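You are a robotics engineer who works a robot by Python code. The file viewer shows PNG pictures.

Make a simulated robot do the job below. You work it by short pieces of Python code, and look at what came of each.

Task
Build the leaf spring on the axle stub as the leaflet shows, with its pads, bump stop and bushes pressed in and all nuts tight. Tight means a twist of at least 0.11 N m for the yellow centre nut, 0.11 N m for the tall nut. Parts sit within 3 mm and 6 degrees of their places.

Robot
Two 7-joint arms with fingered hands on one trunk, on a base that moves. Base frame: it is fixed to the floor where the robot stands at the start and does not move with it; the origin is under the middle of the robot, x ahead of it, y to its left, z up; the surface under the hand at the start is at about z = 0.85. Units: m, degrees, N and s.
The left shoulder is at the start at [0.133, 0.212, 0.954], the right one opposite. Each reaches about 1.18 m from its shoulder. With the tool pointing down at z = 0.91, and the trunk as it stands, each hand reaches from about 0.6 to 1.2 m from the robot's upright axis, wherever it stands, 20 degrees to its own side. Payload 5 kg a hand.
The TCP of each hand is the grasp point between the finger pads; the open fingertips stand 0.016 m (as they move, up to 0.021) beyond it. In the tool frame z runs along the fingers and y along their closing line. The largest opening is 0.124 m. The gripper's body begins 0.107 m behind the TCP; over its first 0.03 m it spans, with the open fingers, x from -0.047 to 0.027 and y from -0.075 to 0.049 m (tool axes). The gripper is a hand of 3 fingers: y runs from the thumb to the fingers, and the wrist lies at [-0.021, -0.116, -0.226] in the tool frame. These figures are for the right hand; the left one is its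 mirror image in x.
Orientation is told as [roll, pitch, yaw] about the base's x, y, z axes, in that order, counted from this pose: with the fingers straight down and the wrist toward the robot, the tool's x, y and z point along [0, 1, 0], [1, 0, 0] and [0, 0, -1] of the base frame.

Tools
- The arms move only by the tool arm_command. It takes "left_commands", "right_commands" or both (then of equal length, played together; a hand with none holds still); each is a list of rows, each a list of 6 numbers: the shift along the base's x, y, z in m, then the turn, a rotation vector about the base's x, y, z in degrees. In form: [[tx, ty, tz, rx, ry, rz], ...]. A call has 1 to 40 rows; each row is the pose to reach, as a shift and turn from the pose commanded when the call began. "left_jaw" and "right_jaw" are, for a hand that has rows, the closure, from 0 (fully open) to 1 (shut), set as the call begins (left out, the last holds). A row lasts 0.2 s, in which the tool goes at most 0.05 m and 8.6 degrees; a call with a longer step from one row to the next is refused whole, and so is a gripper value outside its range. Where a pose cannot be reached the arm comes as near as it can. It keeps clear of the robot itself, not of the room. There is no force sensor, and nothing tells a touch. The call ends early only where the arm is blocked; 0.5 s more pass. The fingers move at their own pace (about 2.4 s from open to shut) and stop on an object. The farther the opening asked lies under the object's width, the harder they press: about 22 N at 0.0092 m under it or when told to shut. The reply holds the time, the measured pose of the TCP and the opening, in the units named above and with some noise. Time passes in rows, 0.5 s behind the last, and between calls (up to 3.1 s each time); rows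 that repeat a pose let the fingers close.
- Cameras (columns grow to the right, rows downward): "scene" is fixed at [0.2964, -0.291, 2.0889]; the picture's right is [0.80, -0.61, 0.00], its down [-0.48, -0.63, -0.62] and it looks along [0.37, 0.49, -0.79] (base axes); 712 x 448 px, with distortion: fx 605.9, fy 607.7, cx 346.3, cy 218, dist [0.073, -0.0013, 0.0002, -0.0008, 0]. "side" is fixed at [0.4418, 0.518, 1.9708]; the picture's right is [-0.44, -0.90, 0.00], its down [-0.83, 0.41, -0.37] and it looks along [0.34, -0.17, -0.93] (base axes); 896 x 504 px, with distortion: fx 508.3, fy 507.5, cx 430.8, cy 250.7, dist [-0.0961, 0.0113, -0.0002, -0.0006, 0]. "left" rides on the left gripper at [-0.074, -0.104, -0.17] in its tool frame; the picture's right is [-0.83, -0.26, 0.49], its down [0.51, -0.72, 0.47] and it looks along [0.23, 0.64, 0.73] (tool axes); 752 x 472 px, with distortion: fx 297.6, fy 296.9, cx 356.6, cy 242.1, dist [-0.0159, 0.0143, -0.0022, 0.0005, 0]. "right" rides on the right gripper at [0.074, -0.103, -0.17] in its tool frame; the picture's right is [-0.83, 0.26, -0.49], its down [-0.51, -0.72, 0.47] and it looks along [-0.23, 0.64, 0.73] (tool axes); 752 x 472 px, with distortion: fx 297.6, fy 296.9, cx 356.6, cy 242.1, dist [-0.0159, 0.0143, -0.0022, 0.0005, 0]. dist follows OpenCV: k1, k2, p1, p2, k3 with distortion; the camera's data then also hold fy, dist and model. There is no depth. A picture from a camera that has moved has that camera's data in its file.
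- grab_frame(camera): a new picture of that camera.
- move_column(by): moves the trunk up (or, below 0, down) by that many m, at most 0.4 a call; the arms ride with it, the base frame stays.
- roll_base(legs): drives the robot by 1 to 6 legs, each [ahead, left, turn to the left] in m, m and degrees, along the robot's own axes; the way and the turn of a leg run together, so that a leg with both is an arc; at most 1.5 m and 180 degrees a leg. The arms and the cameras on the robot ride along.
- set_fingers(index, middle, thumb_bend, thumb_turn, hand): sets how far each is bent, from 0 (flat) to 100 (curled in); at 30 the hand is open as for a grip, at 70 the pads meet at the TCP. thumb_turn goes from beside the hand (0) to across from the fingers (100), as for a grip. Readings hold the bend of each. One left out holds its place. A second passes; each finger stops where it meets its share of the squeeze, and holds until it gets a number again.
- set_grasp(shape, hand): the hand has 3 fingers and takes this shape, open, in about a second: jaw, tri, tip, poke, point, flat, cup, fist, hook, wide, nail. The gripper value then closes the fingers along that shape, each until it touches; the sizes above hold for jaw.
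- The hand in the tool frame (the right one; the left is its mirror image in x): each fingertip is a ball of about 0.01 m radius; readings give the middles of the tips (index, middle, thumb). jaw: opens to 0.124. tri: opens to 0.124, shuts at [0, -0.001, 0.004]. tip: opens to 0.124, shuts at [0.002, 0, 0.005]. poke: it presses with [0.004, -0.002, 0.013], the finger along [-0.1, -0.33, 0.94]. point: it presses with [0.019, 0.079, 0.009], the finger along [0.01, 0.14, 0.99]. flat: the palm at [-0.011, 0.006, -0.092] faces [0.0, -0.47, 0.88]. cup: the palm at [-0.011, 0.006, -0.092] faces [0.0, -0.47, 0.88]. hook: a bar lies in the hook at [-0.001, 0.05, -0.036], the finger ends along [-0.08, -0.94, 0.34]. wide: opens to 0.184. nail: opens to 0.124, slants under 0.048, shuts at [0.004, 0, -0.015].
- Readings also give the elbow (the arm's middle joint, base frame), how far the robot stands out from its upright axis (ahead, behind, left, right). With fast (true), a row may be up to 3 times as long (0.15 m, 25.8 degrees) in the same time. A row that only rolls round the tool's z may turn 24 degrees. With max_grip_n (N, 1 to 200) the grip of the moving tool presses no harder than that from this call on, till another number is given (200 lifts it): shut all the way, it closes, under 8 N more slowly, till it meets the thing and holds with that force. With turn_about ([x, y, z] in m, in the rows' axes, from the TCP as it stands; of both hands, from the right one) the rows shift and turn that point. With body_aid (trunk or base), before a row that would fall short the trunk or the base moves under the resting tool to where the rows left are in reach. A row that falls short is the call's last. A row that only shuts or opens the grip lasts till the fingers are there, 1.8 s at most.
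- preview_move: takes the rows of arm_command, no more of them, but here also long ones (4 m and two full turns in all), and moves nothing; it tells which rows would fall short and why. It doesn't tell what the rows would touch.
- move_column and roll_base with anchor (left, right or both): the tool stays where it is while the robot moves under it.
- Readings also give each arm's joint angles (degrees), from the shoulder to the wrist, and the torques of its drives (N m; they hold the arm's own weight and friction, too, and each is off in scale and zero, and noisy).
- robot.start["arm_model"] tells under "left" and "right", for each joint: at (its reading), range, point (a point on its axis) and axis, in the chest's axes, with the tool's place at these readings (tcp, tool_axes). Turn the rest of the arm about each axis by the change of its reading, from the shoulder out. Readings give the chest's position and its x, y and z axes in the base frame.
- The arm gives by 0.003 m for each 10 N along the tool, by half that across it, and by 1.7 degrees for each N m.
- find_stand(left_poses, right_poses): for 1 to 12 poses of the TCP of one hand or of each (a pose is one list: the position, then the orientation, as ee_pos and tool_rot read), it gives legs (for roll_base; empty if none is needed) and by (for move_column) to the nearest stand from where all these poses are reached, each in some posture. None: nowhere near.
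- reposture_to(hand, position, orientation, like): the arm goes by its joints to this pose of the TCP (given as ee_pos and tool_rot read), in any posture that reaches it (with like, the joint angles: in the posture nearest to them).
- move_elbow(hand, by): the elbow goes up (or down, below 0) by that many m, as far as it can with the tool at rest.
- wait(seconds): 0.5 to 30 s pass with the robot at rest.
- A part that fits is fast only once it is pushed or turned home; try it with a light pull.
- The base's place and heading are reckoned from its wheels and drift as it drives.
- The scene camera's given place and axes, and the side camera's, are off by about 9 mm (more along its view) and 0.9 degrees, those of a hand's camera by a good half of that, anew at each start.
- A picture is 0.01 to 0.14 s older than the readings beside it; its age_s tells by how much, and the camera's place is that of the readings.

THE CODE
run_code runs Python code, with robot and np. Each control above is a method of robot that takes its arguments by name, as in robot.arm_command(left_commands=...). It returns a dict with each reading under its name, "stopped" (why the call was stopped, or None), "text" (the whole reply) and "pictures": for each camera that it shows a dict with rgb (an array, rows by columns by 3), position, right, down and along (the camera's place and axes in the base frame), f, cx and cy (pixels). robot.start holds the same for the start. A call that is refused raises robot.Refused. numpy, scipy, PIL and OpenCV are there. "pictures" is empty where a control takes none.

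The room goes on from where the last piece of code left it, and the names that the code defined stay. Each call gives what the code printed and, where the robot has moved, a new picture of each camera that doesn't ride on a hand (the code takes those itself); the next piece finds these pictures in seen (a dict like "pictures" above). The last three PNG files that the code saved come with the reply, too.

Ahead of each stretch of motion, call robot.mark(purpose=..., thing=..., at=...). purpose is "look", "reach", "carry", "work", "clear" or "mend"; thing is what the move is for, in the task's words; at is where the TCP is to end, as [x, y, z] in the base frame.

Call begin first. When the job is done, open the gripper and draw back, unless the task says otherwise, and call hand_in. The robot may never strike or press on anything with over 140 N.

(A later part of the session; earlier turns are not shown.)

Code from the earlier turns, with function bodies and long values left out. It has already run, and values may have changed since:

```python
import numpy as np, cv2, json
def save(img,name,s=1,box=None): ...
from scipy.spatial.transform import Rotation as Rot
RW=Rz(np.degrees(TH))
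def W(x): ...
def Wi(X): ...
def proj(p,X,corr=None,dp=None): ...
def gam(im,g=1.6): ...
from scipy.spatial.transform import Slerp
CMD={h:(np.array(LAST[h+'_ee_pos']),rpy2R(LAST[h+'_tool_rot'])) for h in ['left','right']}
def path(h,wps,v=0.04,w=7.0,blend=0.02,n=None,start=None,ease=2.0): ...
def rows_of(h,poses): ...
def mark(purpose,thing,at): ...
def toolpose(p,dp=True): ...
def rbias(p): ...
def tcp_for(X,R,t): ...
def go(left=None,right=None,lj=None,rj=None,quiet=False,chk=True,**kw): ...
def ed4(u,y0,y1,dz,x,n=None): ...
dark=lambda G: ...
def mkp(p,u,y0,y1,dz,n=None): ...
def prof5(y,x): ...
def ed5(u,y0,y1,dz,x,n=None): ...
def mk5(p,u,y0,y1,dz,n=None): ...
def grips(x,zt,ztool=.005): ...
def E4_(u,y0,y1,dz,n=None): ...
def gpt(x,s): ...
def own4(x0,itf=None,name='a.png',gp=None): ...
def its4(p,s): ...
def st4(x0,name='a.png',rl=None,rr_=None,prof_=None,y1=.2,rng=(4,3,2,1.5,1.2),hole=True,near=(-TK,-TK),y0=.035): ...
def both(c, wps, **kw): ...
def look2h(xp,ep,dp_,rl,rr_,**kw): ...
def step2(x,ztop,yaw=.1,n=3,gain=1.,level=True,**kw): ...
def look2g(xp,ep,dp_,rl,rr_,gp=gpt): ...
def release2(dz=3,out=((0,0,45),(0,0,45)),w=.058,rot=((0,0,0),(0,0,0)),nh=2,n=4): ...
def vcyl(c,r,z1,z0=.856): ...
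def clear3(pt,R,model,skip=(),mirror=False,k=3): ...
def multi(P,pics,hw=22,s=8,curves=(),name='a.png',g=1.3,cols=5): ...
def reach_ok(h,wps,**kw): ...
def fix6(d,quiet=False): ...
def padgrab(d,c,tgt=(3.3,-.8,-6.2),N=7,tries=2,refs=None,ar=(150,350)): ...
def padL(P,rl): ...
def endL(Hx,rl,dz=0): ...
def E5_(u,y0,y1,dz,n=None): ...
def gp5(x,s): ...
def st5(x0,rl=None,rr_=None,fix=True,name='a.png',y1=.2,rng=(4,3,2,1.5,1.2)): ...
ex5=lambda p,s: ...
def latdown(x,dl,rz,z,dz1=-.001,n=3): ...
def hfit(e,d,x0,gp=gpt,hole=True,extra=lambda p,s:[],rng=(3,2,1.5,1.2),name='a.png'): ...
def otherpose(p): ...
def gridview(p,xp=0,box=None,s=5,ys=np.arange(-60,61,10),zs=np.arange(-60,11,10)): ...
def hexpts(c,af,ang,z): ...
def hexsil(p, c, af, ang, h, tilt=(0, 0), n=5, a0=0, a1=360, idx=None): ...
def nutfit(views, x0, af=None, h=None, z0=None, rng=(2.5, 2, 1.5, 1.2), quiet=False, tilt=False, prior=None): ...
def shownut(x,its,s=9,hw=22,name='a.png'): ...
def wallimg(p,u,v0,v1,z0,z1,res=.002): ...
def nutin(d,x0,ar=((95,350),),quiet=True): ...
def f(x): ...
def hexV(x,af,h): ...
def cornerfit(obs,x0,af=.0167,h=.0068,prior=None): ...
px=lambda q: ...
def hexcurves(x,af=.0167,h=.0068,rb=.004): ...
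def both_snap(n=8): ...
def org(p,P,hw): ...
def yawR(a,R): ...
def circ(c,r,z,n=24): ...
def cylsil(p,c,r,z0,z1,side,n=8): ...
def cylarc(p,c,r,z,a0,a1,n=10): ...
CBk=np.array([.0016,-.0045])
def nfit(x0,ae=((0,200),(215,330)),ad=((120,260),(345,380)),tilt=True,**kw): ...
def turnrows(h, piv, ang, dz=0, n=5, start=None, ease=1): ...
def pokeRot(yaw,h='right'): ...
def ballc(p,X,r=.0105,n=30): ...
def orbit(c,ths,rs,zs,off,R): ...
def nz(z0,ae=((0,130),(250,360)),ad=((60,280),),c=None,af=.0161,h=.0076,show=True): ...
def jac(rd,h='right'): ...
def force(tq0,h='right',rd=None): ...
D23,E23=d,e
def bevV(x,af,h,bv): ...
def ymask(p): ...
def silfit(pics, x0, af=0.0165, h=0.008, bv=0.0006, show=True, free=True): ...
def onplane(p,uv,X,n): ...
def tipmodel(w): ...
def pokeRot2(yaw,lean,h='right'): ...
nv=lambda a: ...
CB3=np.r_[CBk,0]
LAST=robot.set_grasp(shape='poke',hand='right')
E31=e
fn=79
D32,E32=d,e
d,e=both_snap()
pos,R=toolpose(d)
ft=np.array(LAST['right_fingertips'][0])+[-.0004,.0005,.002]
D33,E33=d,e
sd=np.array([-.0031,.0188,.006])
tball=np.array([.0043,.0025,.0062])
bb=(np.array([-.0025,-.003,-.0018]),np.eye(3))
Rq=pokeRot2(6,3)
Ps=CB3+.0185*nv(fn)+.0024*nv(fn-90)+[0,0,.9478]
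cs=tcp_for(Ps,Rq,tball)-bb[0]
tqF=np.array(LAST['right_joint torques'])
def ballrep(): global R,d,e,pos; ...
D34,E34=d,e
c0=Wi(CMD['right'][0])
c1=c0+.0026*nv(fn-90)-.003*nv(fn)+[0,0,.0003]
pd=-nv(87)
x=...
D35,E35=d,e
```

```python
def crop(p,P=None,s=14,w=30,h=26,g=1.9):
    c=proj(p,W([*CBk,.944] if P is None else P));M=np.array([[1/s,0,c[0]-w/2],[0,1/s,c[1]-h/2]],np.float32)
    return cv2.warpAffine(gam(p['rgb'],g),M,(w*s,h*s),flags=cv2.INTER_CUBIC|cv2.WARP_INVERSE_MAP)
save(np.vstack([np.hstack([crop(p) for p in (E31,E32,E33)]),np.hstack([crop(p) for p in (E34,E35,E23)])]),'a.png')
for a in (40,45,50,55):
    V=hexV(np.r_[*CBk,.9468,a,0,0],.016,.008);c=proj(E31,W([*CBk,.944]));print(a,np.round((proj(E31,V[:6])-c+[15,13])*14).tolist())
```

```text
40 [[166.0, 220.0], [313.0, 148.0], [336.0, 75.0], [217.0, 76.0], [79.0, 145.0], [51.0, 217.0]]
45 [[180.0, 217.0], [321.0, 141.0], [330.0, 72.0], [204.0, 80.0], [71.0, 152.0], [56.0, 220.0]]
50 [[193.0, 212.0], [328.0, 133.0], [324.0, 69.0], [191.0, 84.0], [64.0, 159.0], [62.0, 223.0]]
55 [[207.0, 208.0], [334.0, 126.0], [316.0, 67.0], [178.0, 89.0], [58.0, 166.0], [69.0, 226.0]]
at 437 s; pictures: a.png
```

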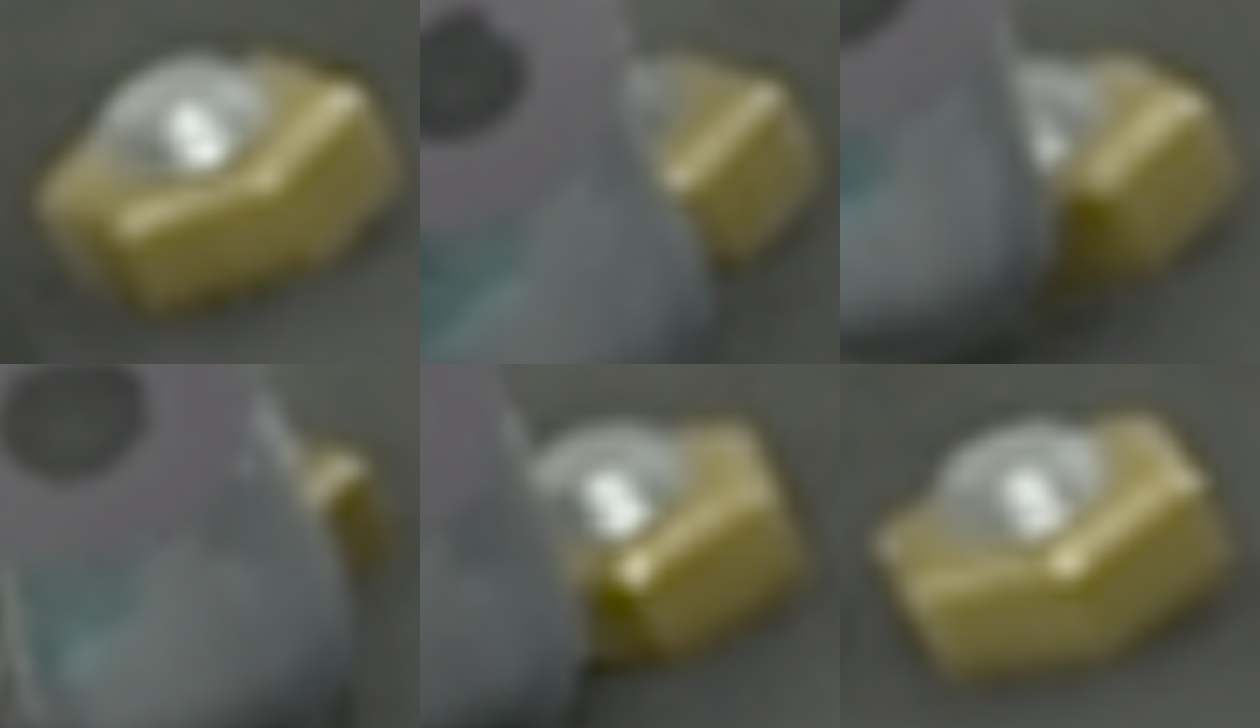

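```python
def arcto(a0,a1,r,z,Ra,Rb,bb,n):
    S=Slerp([0,1],Rot.from_matrix([Ra,Rb]));o=[]
    for t in np.linspace(0,1,n):
        Rr=S(t).as_matrix();o.append((tcp_for(CB3+r*nv(a0+(a1-a0)*t)+[0,0,z],Rr,tball)-bb[0],Rr))
    return o
bb=(np.array([-.003,-.003,-.0012]),np.eye(3))
fn=295;Rq=pokeRot2(38,3)
Ps=CB3+.0195*nv(fn)+.003*nv(fn-90)+[0,0,.948]
cs=tcp_for(Ps,Rq,tball)-bb[0]
mark('reach','yellow centre nut',cs)
wps=arcto(35,-60,.0215,.953,CMD['right'][1],Rq,bb,6)+[(cs,Rq)]
r=go(right=path('right',wps,n=9,ease=1,blend=0),rj=1)
tqF=np.array(LAST['right_joint torques']);print(LAST['right_fingertips'])
def ballrep(na=None):
    global d,e,pos,R
    d,e=both_snap();pos,R=toolpose(d);ft=np.array(LAST['right_fingertips'][0])+[-.0002,.0008,.002];B=Wi(pos+R@ft)-CB3;B2=Wi(pos+R@tball)-CB3
    print('ball rel',np.round(B*1000,1),'n,s',round(B@nv(fn)*1000,1),round(B@nv(fn-90)*1000,1),' undeflected n,s,z',round(B2@nv(fn)*1000,1),round(B2@nv(fn-90)*1000,1),round(B2[2]*1000,1),'bias',np.round(rbias(d)[0]*1000,1))
    multi([.002,-.01,.948],[e,d],hw=28,s=12,g=1.9,curves=lambda p:[ballc(p,pos+R@tball,.0086),hexcurves(np.r_[*CBk,.9468,fn if na is None else na,0,0],.016,.008)[0]],name='b.png')
ballrep();D36,E36=d,e
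```

```text
right t 439.2 at [  7.6 -28.9 953.1] err [-1.8 -1.8 -0.4] [-0.03 -0.09  0.14] w 0.0002 bend [71.0, 93.0, 100.0, 100.0] elb [-0.2  -0.6   1.23]
   right joints allow a turn about the tool's z of [110.0, -360.0]
[[0.0033, 0.0014, 0.0036], [-0.013, -0.0036, -0.0574], [0.0082, -0.0036, -0.0502]]
right refined n 18 / 18 dp [-0.7 -0.6 -0.9] [-0.14 -0.04  0.21] med res 0.17
left refined n 54 / 55 dp [ 0.1  2.7 -1. ] [ 0.06  0.03 -0.04] med res 0.08
ball rel [  5.1 -20.4 948.5] n,s 20.7 4.0  undeflected n,s,z 19.4 3.8 948.2 bias [-3.8 -3.2 -1. ]
at 439 s; pictures: scene, side, b.png
```

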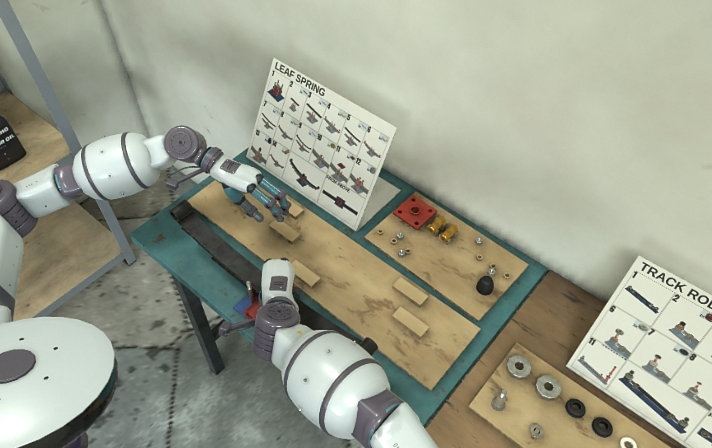

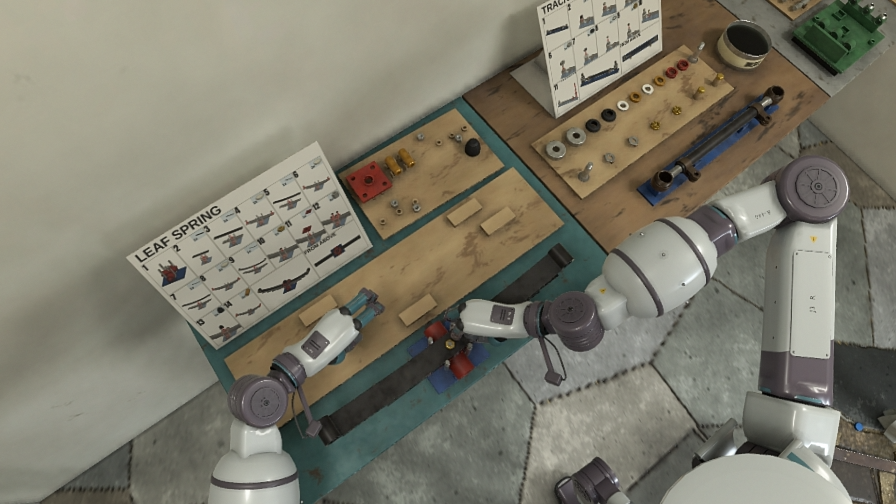

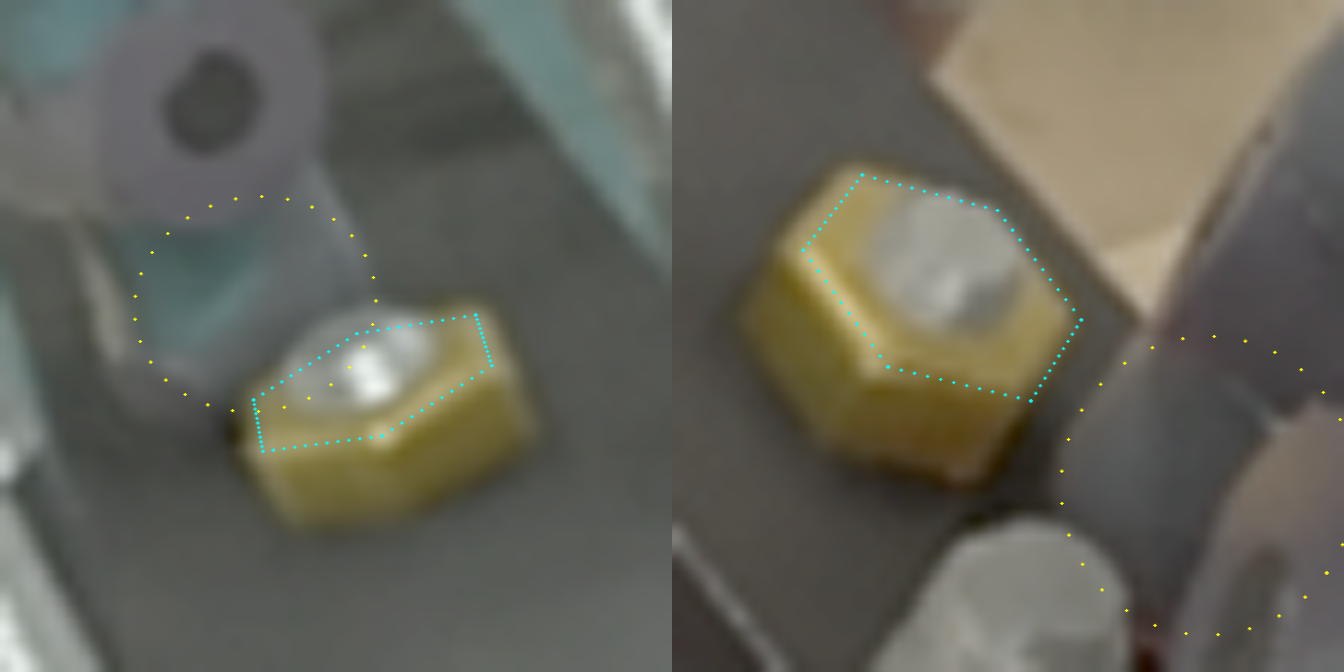

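```python
mark('work','yellow centre nut',Wi(CMD['right'][0]))
c0=Wi(CMD['right'][0]);c1=c0-.0008*nv(fn-90)-.003*nv(fn);pd=-nv(297)
r=go(right=path('right',[(c1,None),(c1+.013*pd+[0,0,-.0025],None)],n=7,ease=1,blend=0))
print(LAST['right_fingertips'][0],force(tqF),np.round(np.array(LAST['right_joint torques'])-tqF,2))
ballrep();D37,E37=d,e
```

```text
right t 441.0 at [  4.8 -25.7 951.8] err [  1.9 -13.3   0.8] [-0.11 -0.15 -0.5 ] w 0.0002 bend [71.0, 93.0, 100.0, 100.0] elb [-0.19 -0.59  1.23]
   right joints allow a turn about the tool's z of [100.0, -50.0]
[0.0056, -0.0006, 0.003] [-10.   23.4  -3. ] [ -3.2  -13.45   3.61  10.75   0.78   5.77   0.98]
right refined n 16 / 16 dp [-0.7 -1.1 -1.4] [-0.26 -0.03  0.2 ] med res 0.15
left refined n 56 / 57 dp [ 0.6  1.6 -1.1] [ 0.05  0.02 -0.08] med res 0.08
ball rel [  0.2 -15.9 947.8] n,s 14.5 6.6  undeflected n,s,z 15.0 3.8 947.4 bias [  0.7 -13.9   0.8]
at 441 s; pictures: scene, side, b.png
```

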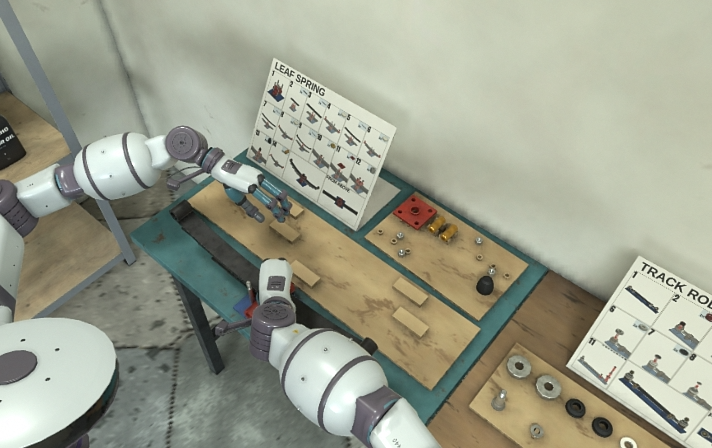

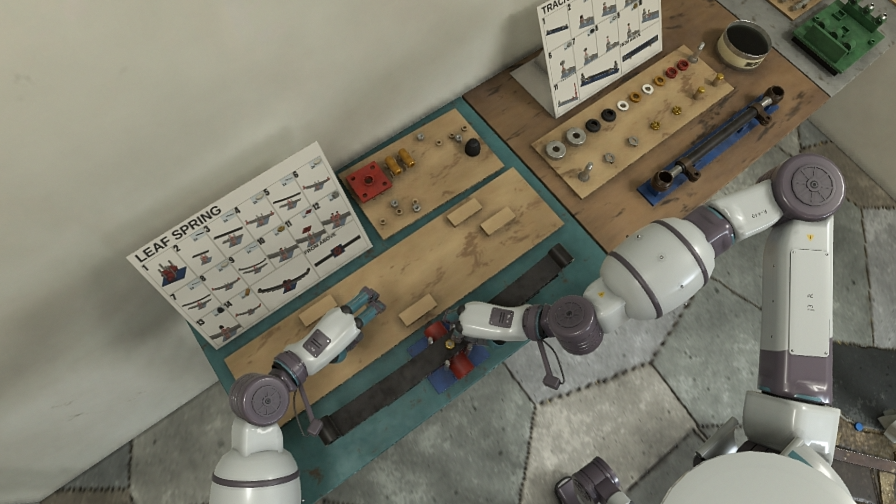

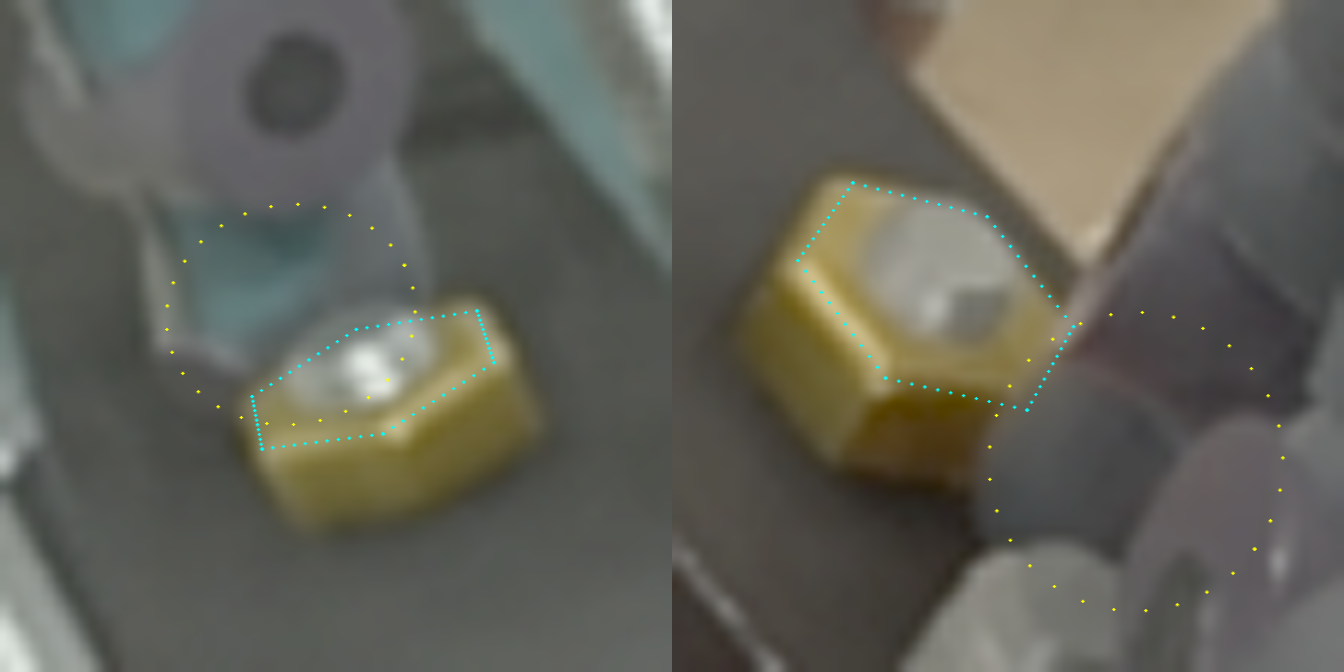

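```python
c0=Wi(CMD['right'][0])
r=go(right=path('right',[(c0+.0065*pd+.0015*nv(fn-90)+[0,0,-.0008],None)],n=4,ease=1,blend=0))
print(LAST['right_fingertips'][0],force(tqF),np.round(np.array(LAST['right_joint torques'])-tqF,2))
ballrep();D38,E38=d,e
save(np.hstack([crop(p) for p in (E36,E37,E38)]),'a.png')
```

```text
right t 442.1 at [  3.3 -24.  953.4] err [  4.7 -16.8   3.2] [-0.18 -0.2  -0.93] w 0.0002 bend [71.0, 93.0, 100.0, 100.0] elb [-0.19 -0.59  1.23]
   right joints allow a turn about the tool's z of [100.0, -360.0]
[0.0048, -0.0006, 0.0035] [-15.8  36.6  -5.1] [ -6.02 -20.     5.37  16.67   1.24   9.12   1.56]
right refined n 15 / 15 dp [-0.9 -1.  -0.6] [-0.12 -0.03  0.15] med res 0.1
left refined n 15 / 16 dp [-0.5  2.2 -2. ] [ 0.08  0.07 -0.08] med res 0.21
ball rel [ -0.4 -16.5 947.1] n,s 14.8 7.3  undeflected n,s,z 14.6 4.9 947.3 bias [  3.8 -19.2   1.5]
at 442 s; pictures: scene, side, b.png, a.png
```

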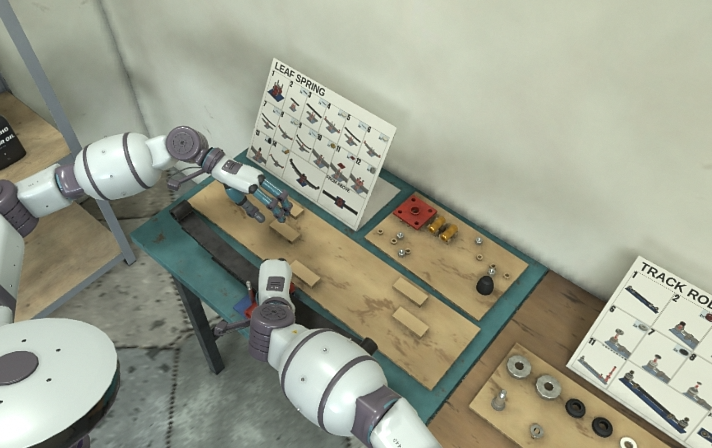

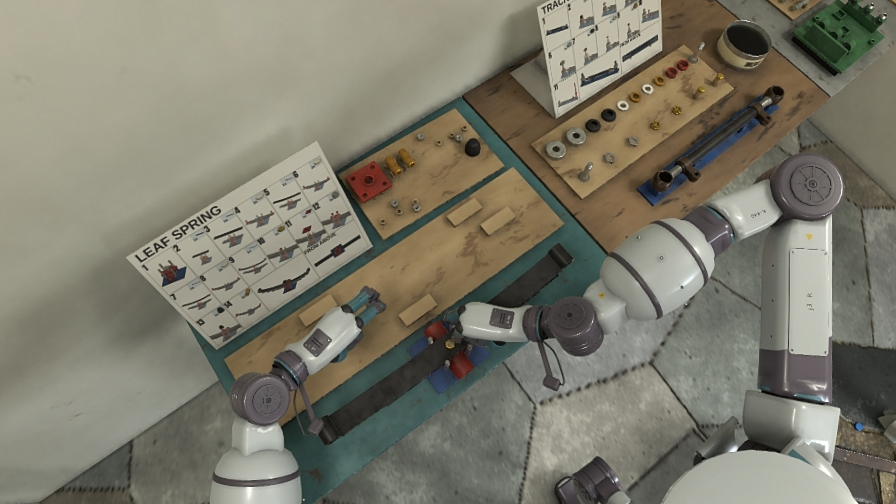

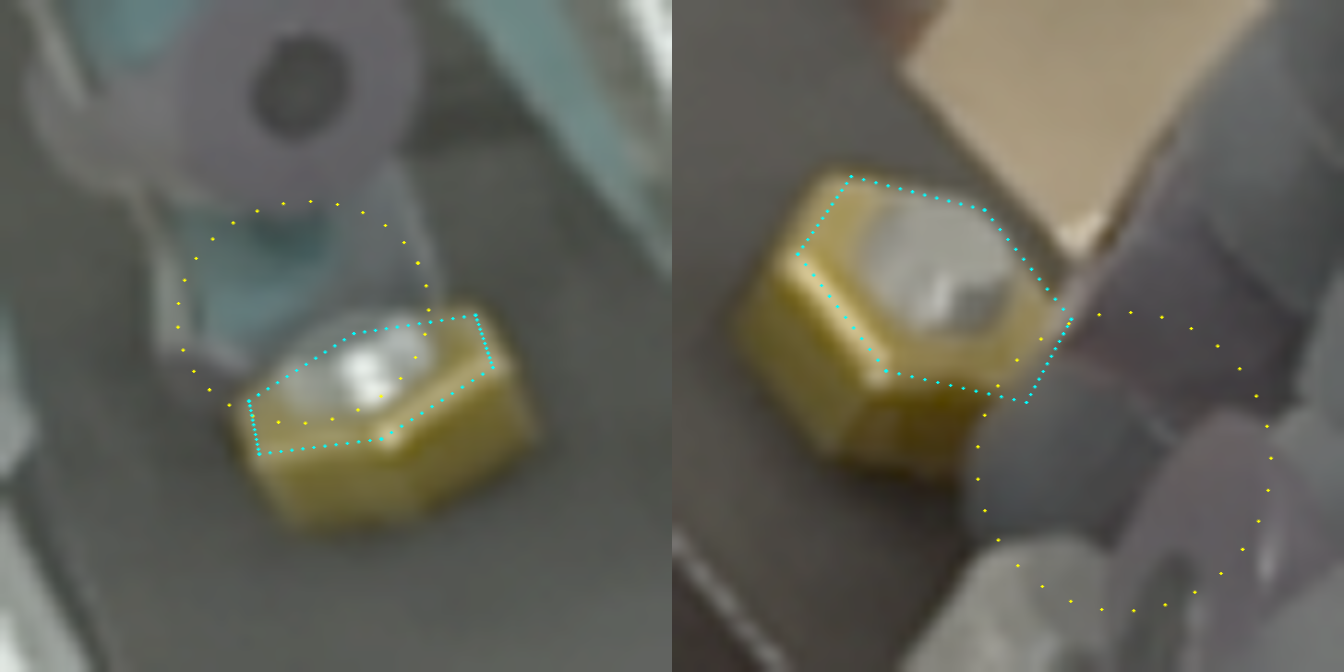

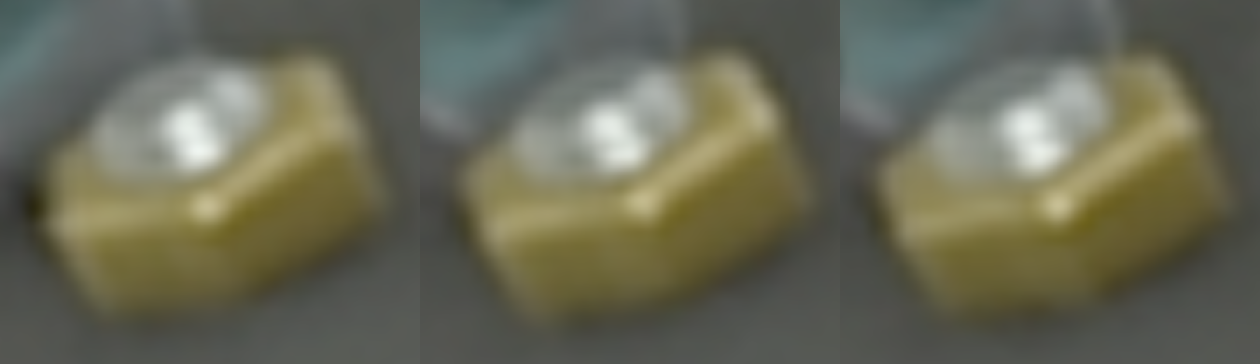

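```python
piv=CBk-np.array([-.0035,-.003])
r=go(right=turnrows('right',piv,-24,0,n=6))
J=jac(LAST);print(LAST['right_fingertips'][0],force(tqF),np.round(np.array(LAST['right_joint torques'])-tqF,2))
fn=295-20
ballrep();D39,E39=d,e
save(np.hstack([crop(p) for p in (E36,E38,E39)]),'a.png')
```

```text
right t 443.8 at [ -6.6 -25.  952.5] err [ -3.5 -20.8   2.3] [-0.45 -0.05 -1.01] w 0.0002 bend [71.0, 93.0, 100.0, 100.0] elb [-0.14 -0.52  1.24]
   right joints allow a turn about the tool's z of [70.0, -70.0]
[0.0051, 0.0008, 0.0042] [ 5.9 43.5 -3.6] [ -0.62 -17.35   8.95   1.    -3.87   8.88   1.82]
right refined n 10 / 11 dp [-1.4  0.3 -0.6] [-0.02  0.01 -0.  ] med res 0.16
left refined n 53 / 55 dp [-1.2  2.7  0.1] [-0.01  0.05  0.05] med res 0.08
ball rel [ -9.  -14.1 947.2] n,s 13.2 10.2  undeflected n,s,z 13.7 9.2 947.5 bias [ -6.7 -20.5   1.6]
at 444 s; pictures: scene, side, b.png, a.png
```

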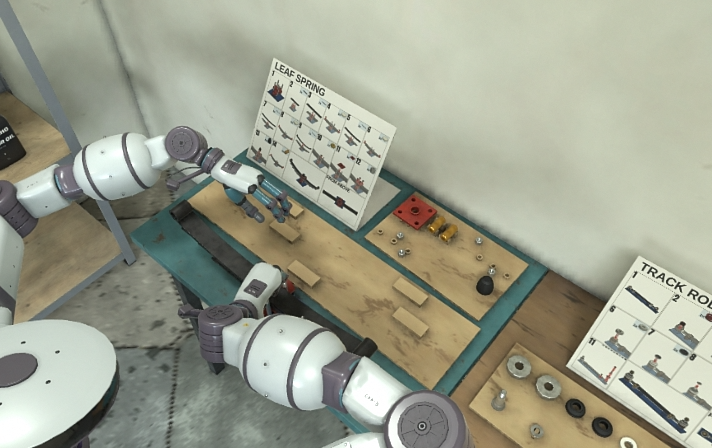

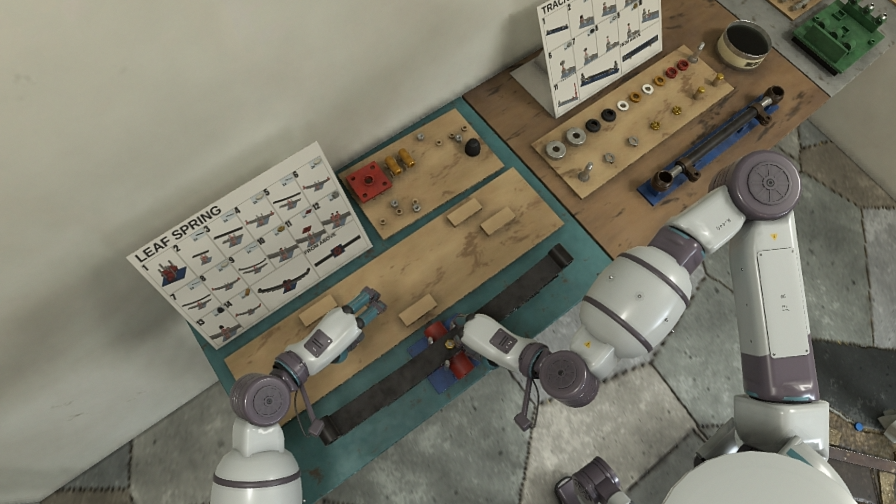

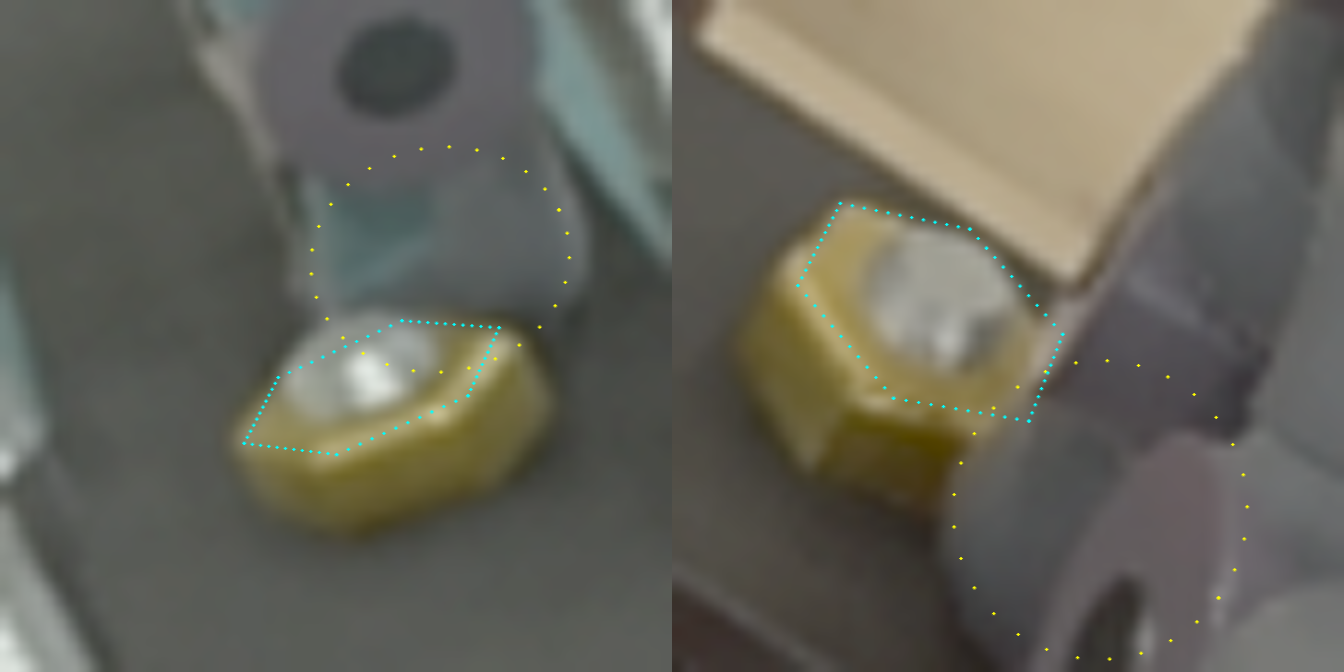

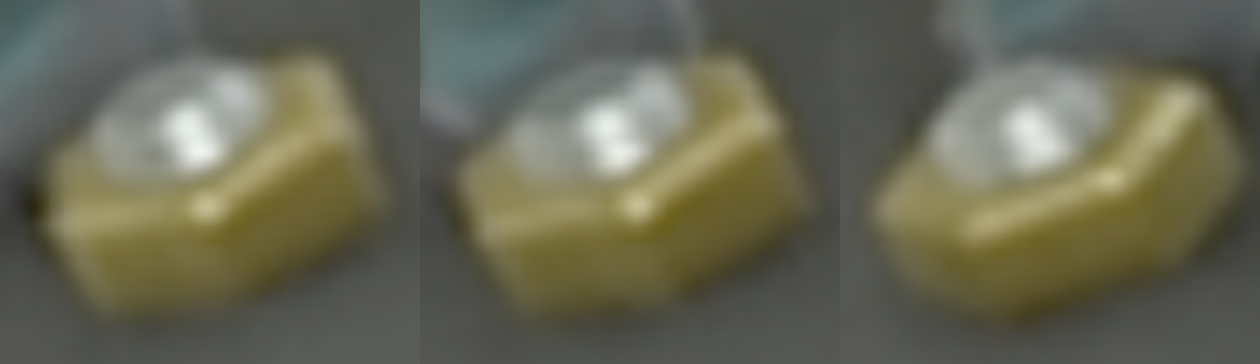

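```python
x=turnrows('right',piv,-30,0,n=7)
sh=[-.003*t*nv(262-30*t-90) for t in np.linspace(1/7,1,7)]
x=[(p+RW@s_,R_) for (p,R_),s_ in zip(x,sh)]
r=go(right=x)
print(LAST['right_fingertips'][0],force(tqF),LAST['right_joint angles'])
fn=262-25
ballrep();D40,E40=d,e
save(np.hstack([crop(p) for p in (E38,E39,E40)]),'a.png')
```

```text
right t 445.7 at [-14.6 -18.1 952.7] err [-13.6 -16.6   2.5] [-0.77  0.29 -0.26] w 0.0002 bend [71.0, 93.0, 100.0, 100.0] elb [-0.09 -0.4   1.26]
   right joints allow a turn about the tool's z of [40.0, -100.0]
[0.0051, 0.0008, 0.0042] [33.7 34.7 -4.4] [146.2, 18.8, -107.0, 134.5, 50.6, -105.9, 132.2]
right refined n 35 / 36 dp [-0.9  0.5 -1.7] [-0.03 -0.16  0.1 ] med res 0.22
left refined n 15 / 16 dp [-1.1  0.8 -1.7] [0.14 0.06 0.03] med res 0.21
ball rel [-11.7  -9.  947.1] n,s 13.9 4.9  undeflected n,s,z 14.3 3.9 947.3 bias [-14.2 -16.    1.5]
at 446 s; pictures: scene, side, b.png, a.png
```

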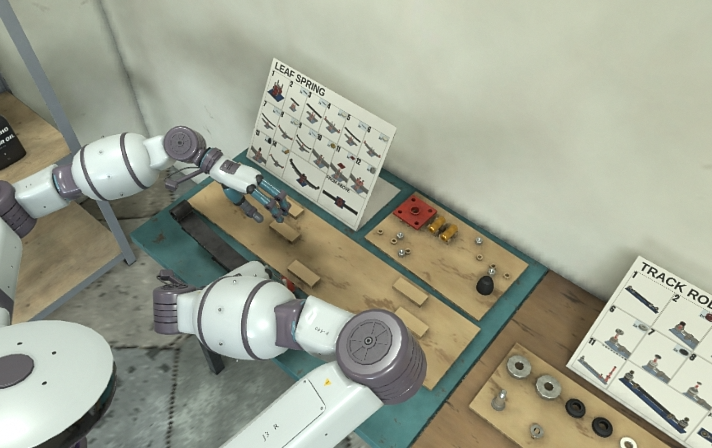

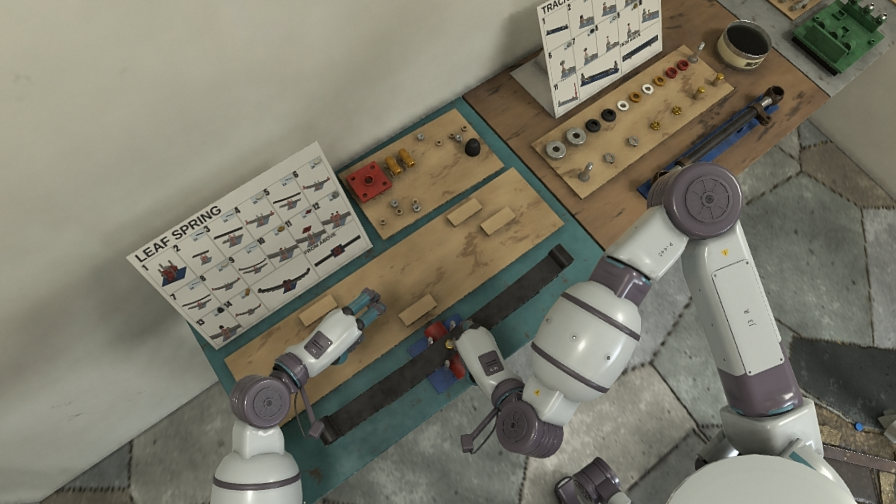

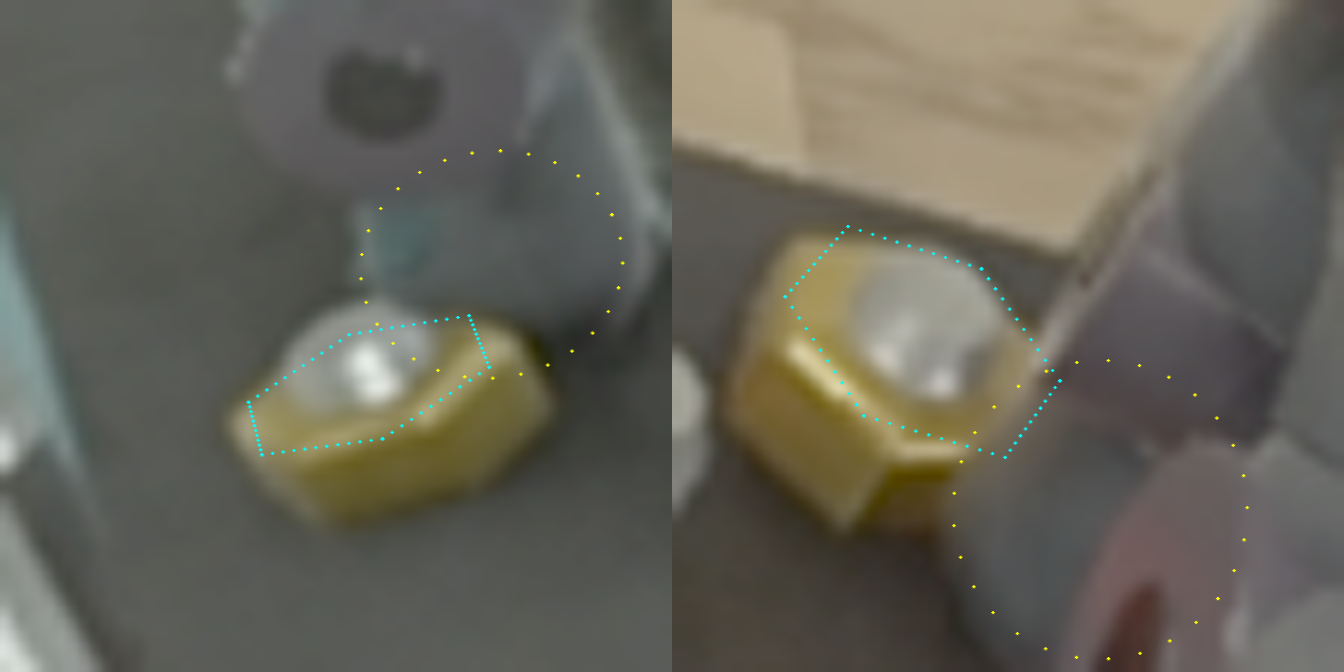

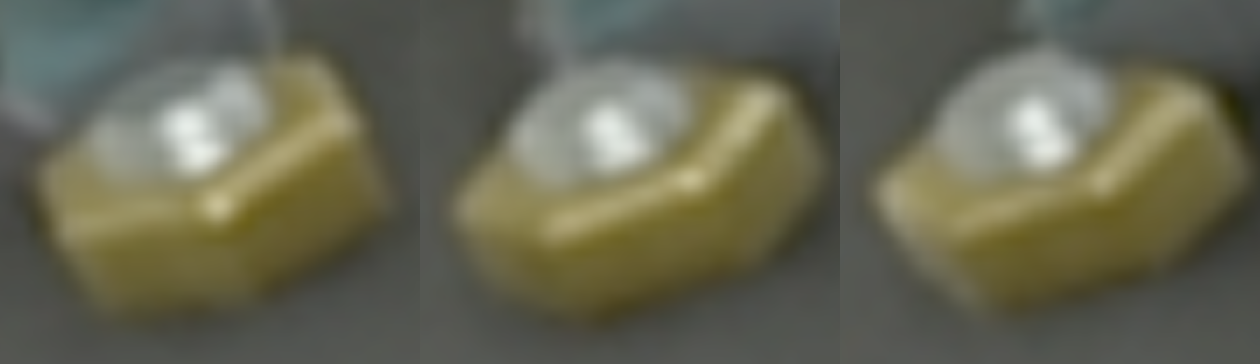

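```python
bb=(np.array([-.0035,-.003,-.001]),np.eye(3))
def jawpose(fn,r,z=.9482,s=.001,lean=4):
    Rr=pokeRot2(fn-171,lean);return (tcp_for(CB3+r*nv(fn)+s*nv(fn-90)+[0,0,z],Rr,tball)-bb[0],Rr)
w0=(tcp_for(CB3+.021*nv(225)+[0,0,.949],CMD['right'][1],tball)-bb[0],CMD['right'][1])
wps=[w0]+[jawpose(f,.021,.950) for f in (190,220,256)]+[jawpose(256,.002)]+[jawpose(f,.002) for f in (226,196,166)]
x=path('right',wps,n=40,blend=0);print(robot.preview_move(right_commands=rows_of('right',x))['text'][:400])
```

```text
every row is in reach
right fingertips at the last pose, as now bent (base frame): [[0.605, 0.399, 0.95], [0.58, 0.373, 1.002], [0.58, 0.394, 0.998]]
at 446 s; pictures: scene, side
```

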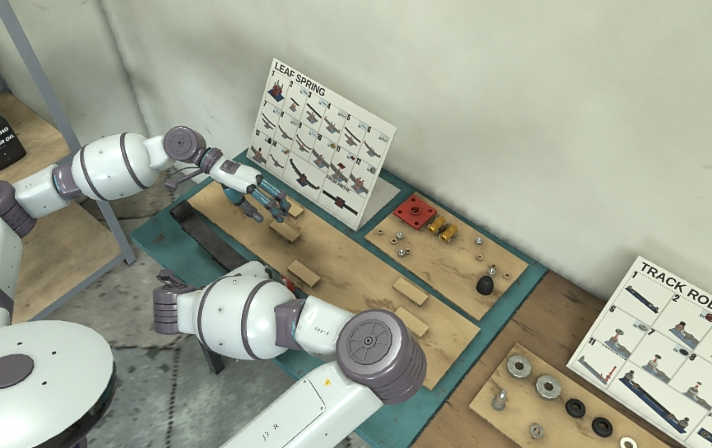

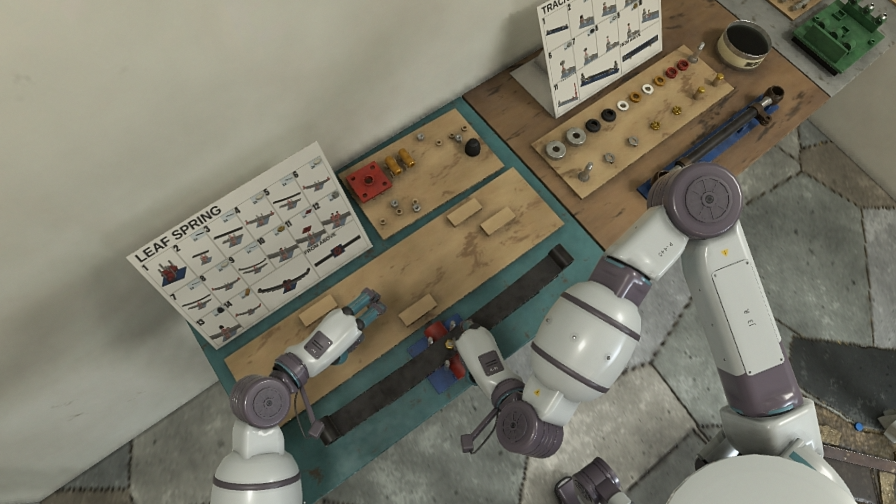

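```python
Rc=CMD['right'][1]
def bp(az,r,z,Rr): return (tcp_for(CB3+r*nv(az)+[0,0,z],Rr,tball)-bb[0],Rr)
fn=256
w0=bp(225,.0195,.949,Rc);w1=bp(252,.023,.951,pokeRot2(5,3));w2=bp(258,.023,.951,pokeRot2(45,3));w3=jawpose(fn,.021)
mark('reach','yellow centre nut',w3[0])
x=path('right',[w0],n=4,ease=1);x+=path('right',[w1,w2,w3],start=x[-1],ease=1,blend=0,w=8)
r=go(right=x,rj=1)
tqF=np.array(LAST['right_joint torques']);print(LAST['right_fingertips'][0],LAST['right_joint angles'])
ballrep();D41,E41=d,e
save(np.hstack([crop(p) for p in (E31,E39,E41)]),'a.png')
```

```text
right t 449.7 at [  1.1 -29.3 955.8] err [-2.3 -2.6  2.4] [ 0.13 -0.22 -0.3 ] w 0.0002 bend [70.0, 93.0, 100.0, 100.0] elb [-0.2  -0.51  1.37]
   right joints allow a turn about the tool's z of [210.0, -360.0]
[0.0038, 0.0015, 0.0045] [167.7, 32.7, -145.3, 116.3, 33.3, 26.9, 70.8]
right refined n 11 / 11 dp [-1.2 -2.3 -0.8] [-0.13 -0.05  0.1 ] med res 0.11
left refined n 60 / 61 dp [ 0.8  2.7 -0.8] [-0.07  0.04  0.01] med res 0.08
ball rel [ -5.6 -22.6 948.2] n,s 23.3 -0.1  undeflected n,s,z 23.3 0.6 948.6 bias [-3.7 -5.4 -0.6]
at 450 s; pictures: scene, side, b.png, a.png
```

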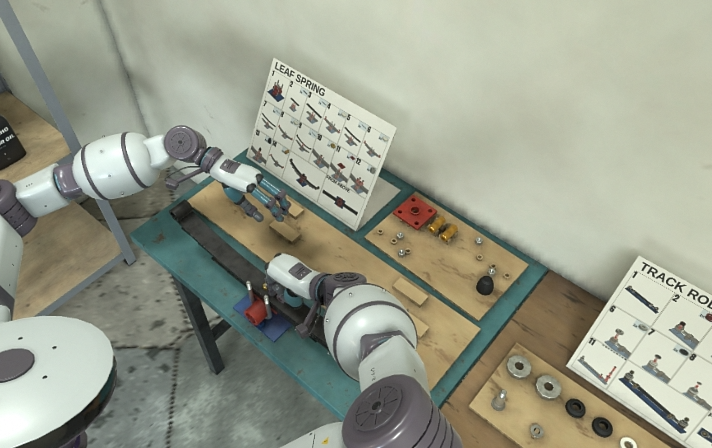

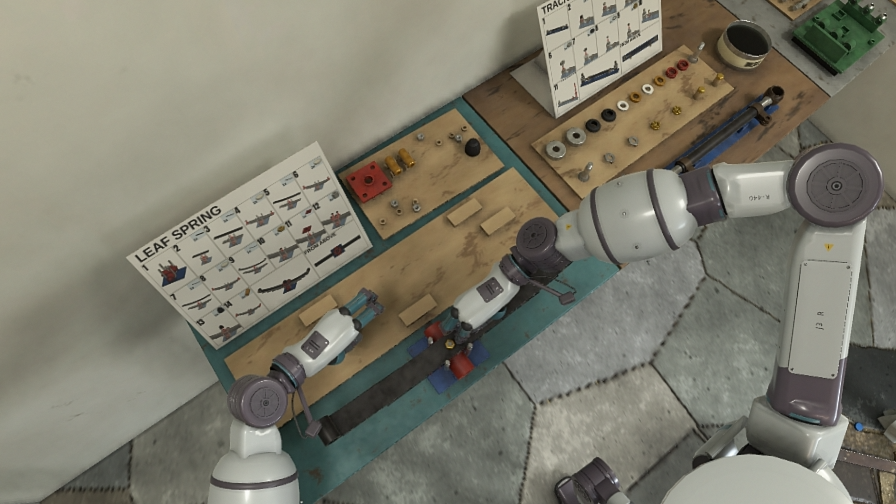

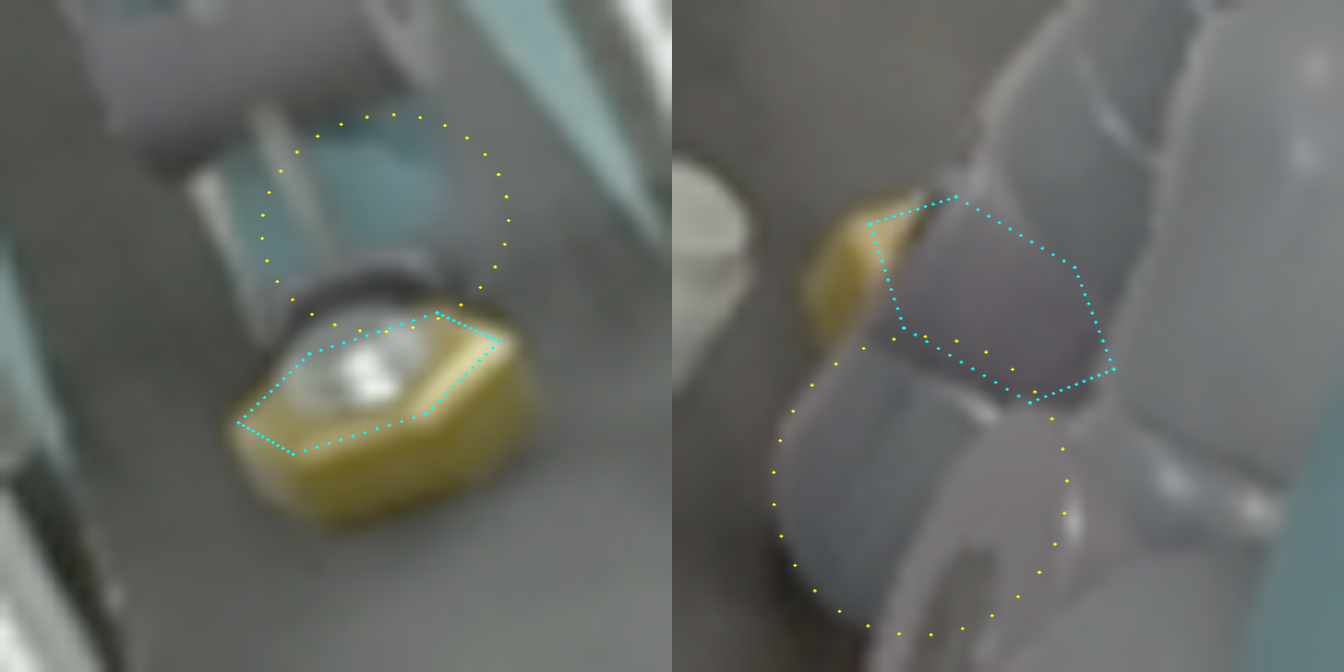

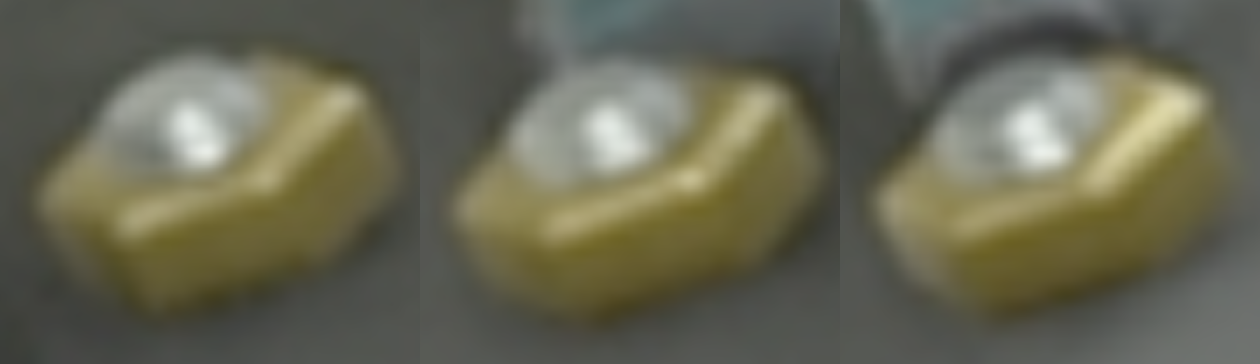

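```python
mark('work','yellow centre nut',Wi(CMD['right'][0]))
c0=Wi(CMD['right'][0])
r=go(right=path('right',[(c0-.0185*nv(fn)+.0005*nv(fn-90),None)],n=7,ease=1,blend=0))
print(LAST['right_fingertips'],force(tqF))
ballrep();D42,E42=d,e
save(np.hstack([crop(p) for p in (E41,E42)]),'a.png')
```

```text
right t 451.5 at [  6.  -17.4 953.6] err [-1.3 -8.7  0.2] [-0.06 -0.11 -0.16] w 0.0002 bend [73.0, 93.0, 100.0, 100.0] elb [-0.19 -0.53  1.34]
   right joints allow a turn about the tool's z of [220.0, -360.0]
[[0.0062, -0.0064, 0.0007], [-0.013, -0.0036, -0.0574], [0.0073, -0.0053, -0.0493]] [ 2.8 17.   0. ]
right refined n 8 / 8 dp [-1.  -2.6 -1.1] [-0.12 -0.07  0.09] med res 0.11
left refined n 38 / 39 dp [-1.2  2.4 -1.7] [ 0.05  0.06 -0.11] med res 0.11
ball rel [ -3.6 -19.2 949.2] n,s 19.5 -1.1  undeflected n,s,z 10.6 -1.3 949.0 bias [ -2.7 -11.5  -0.2]
at 451 s; pictures: scene, side, b.png, a.png
```

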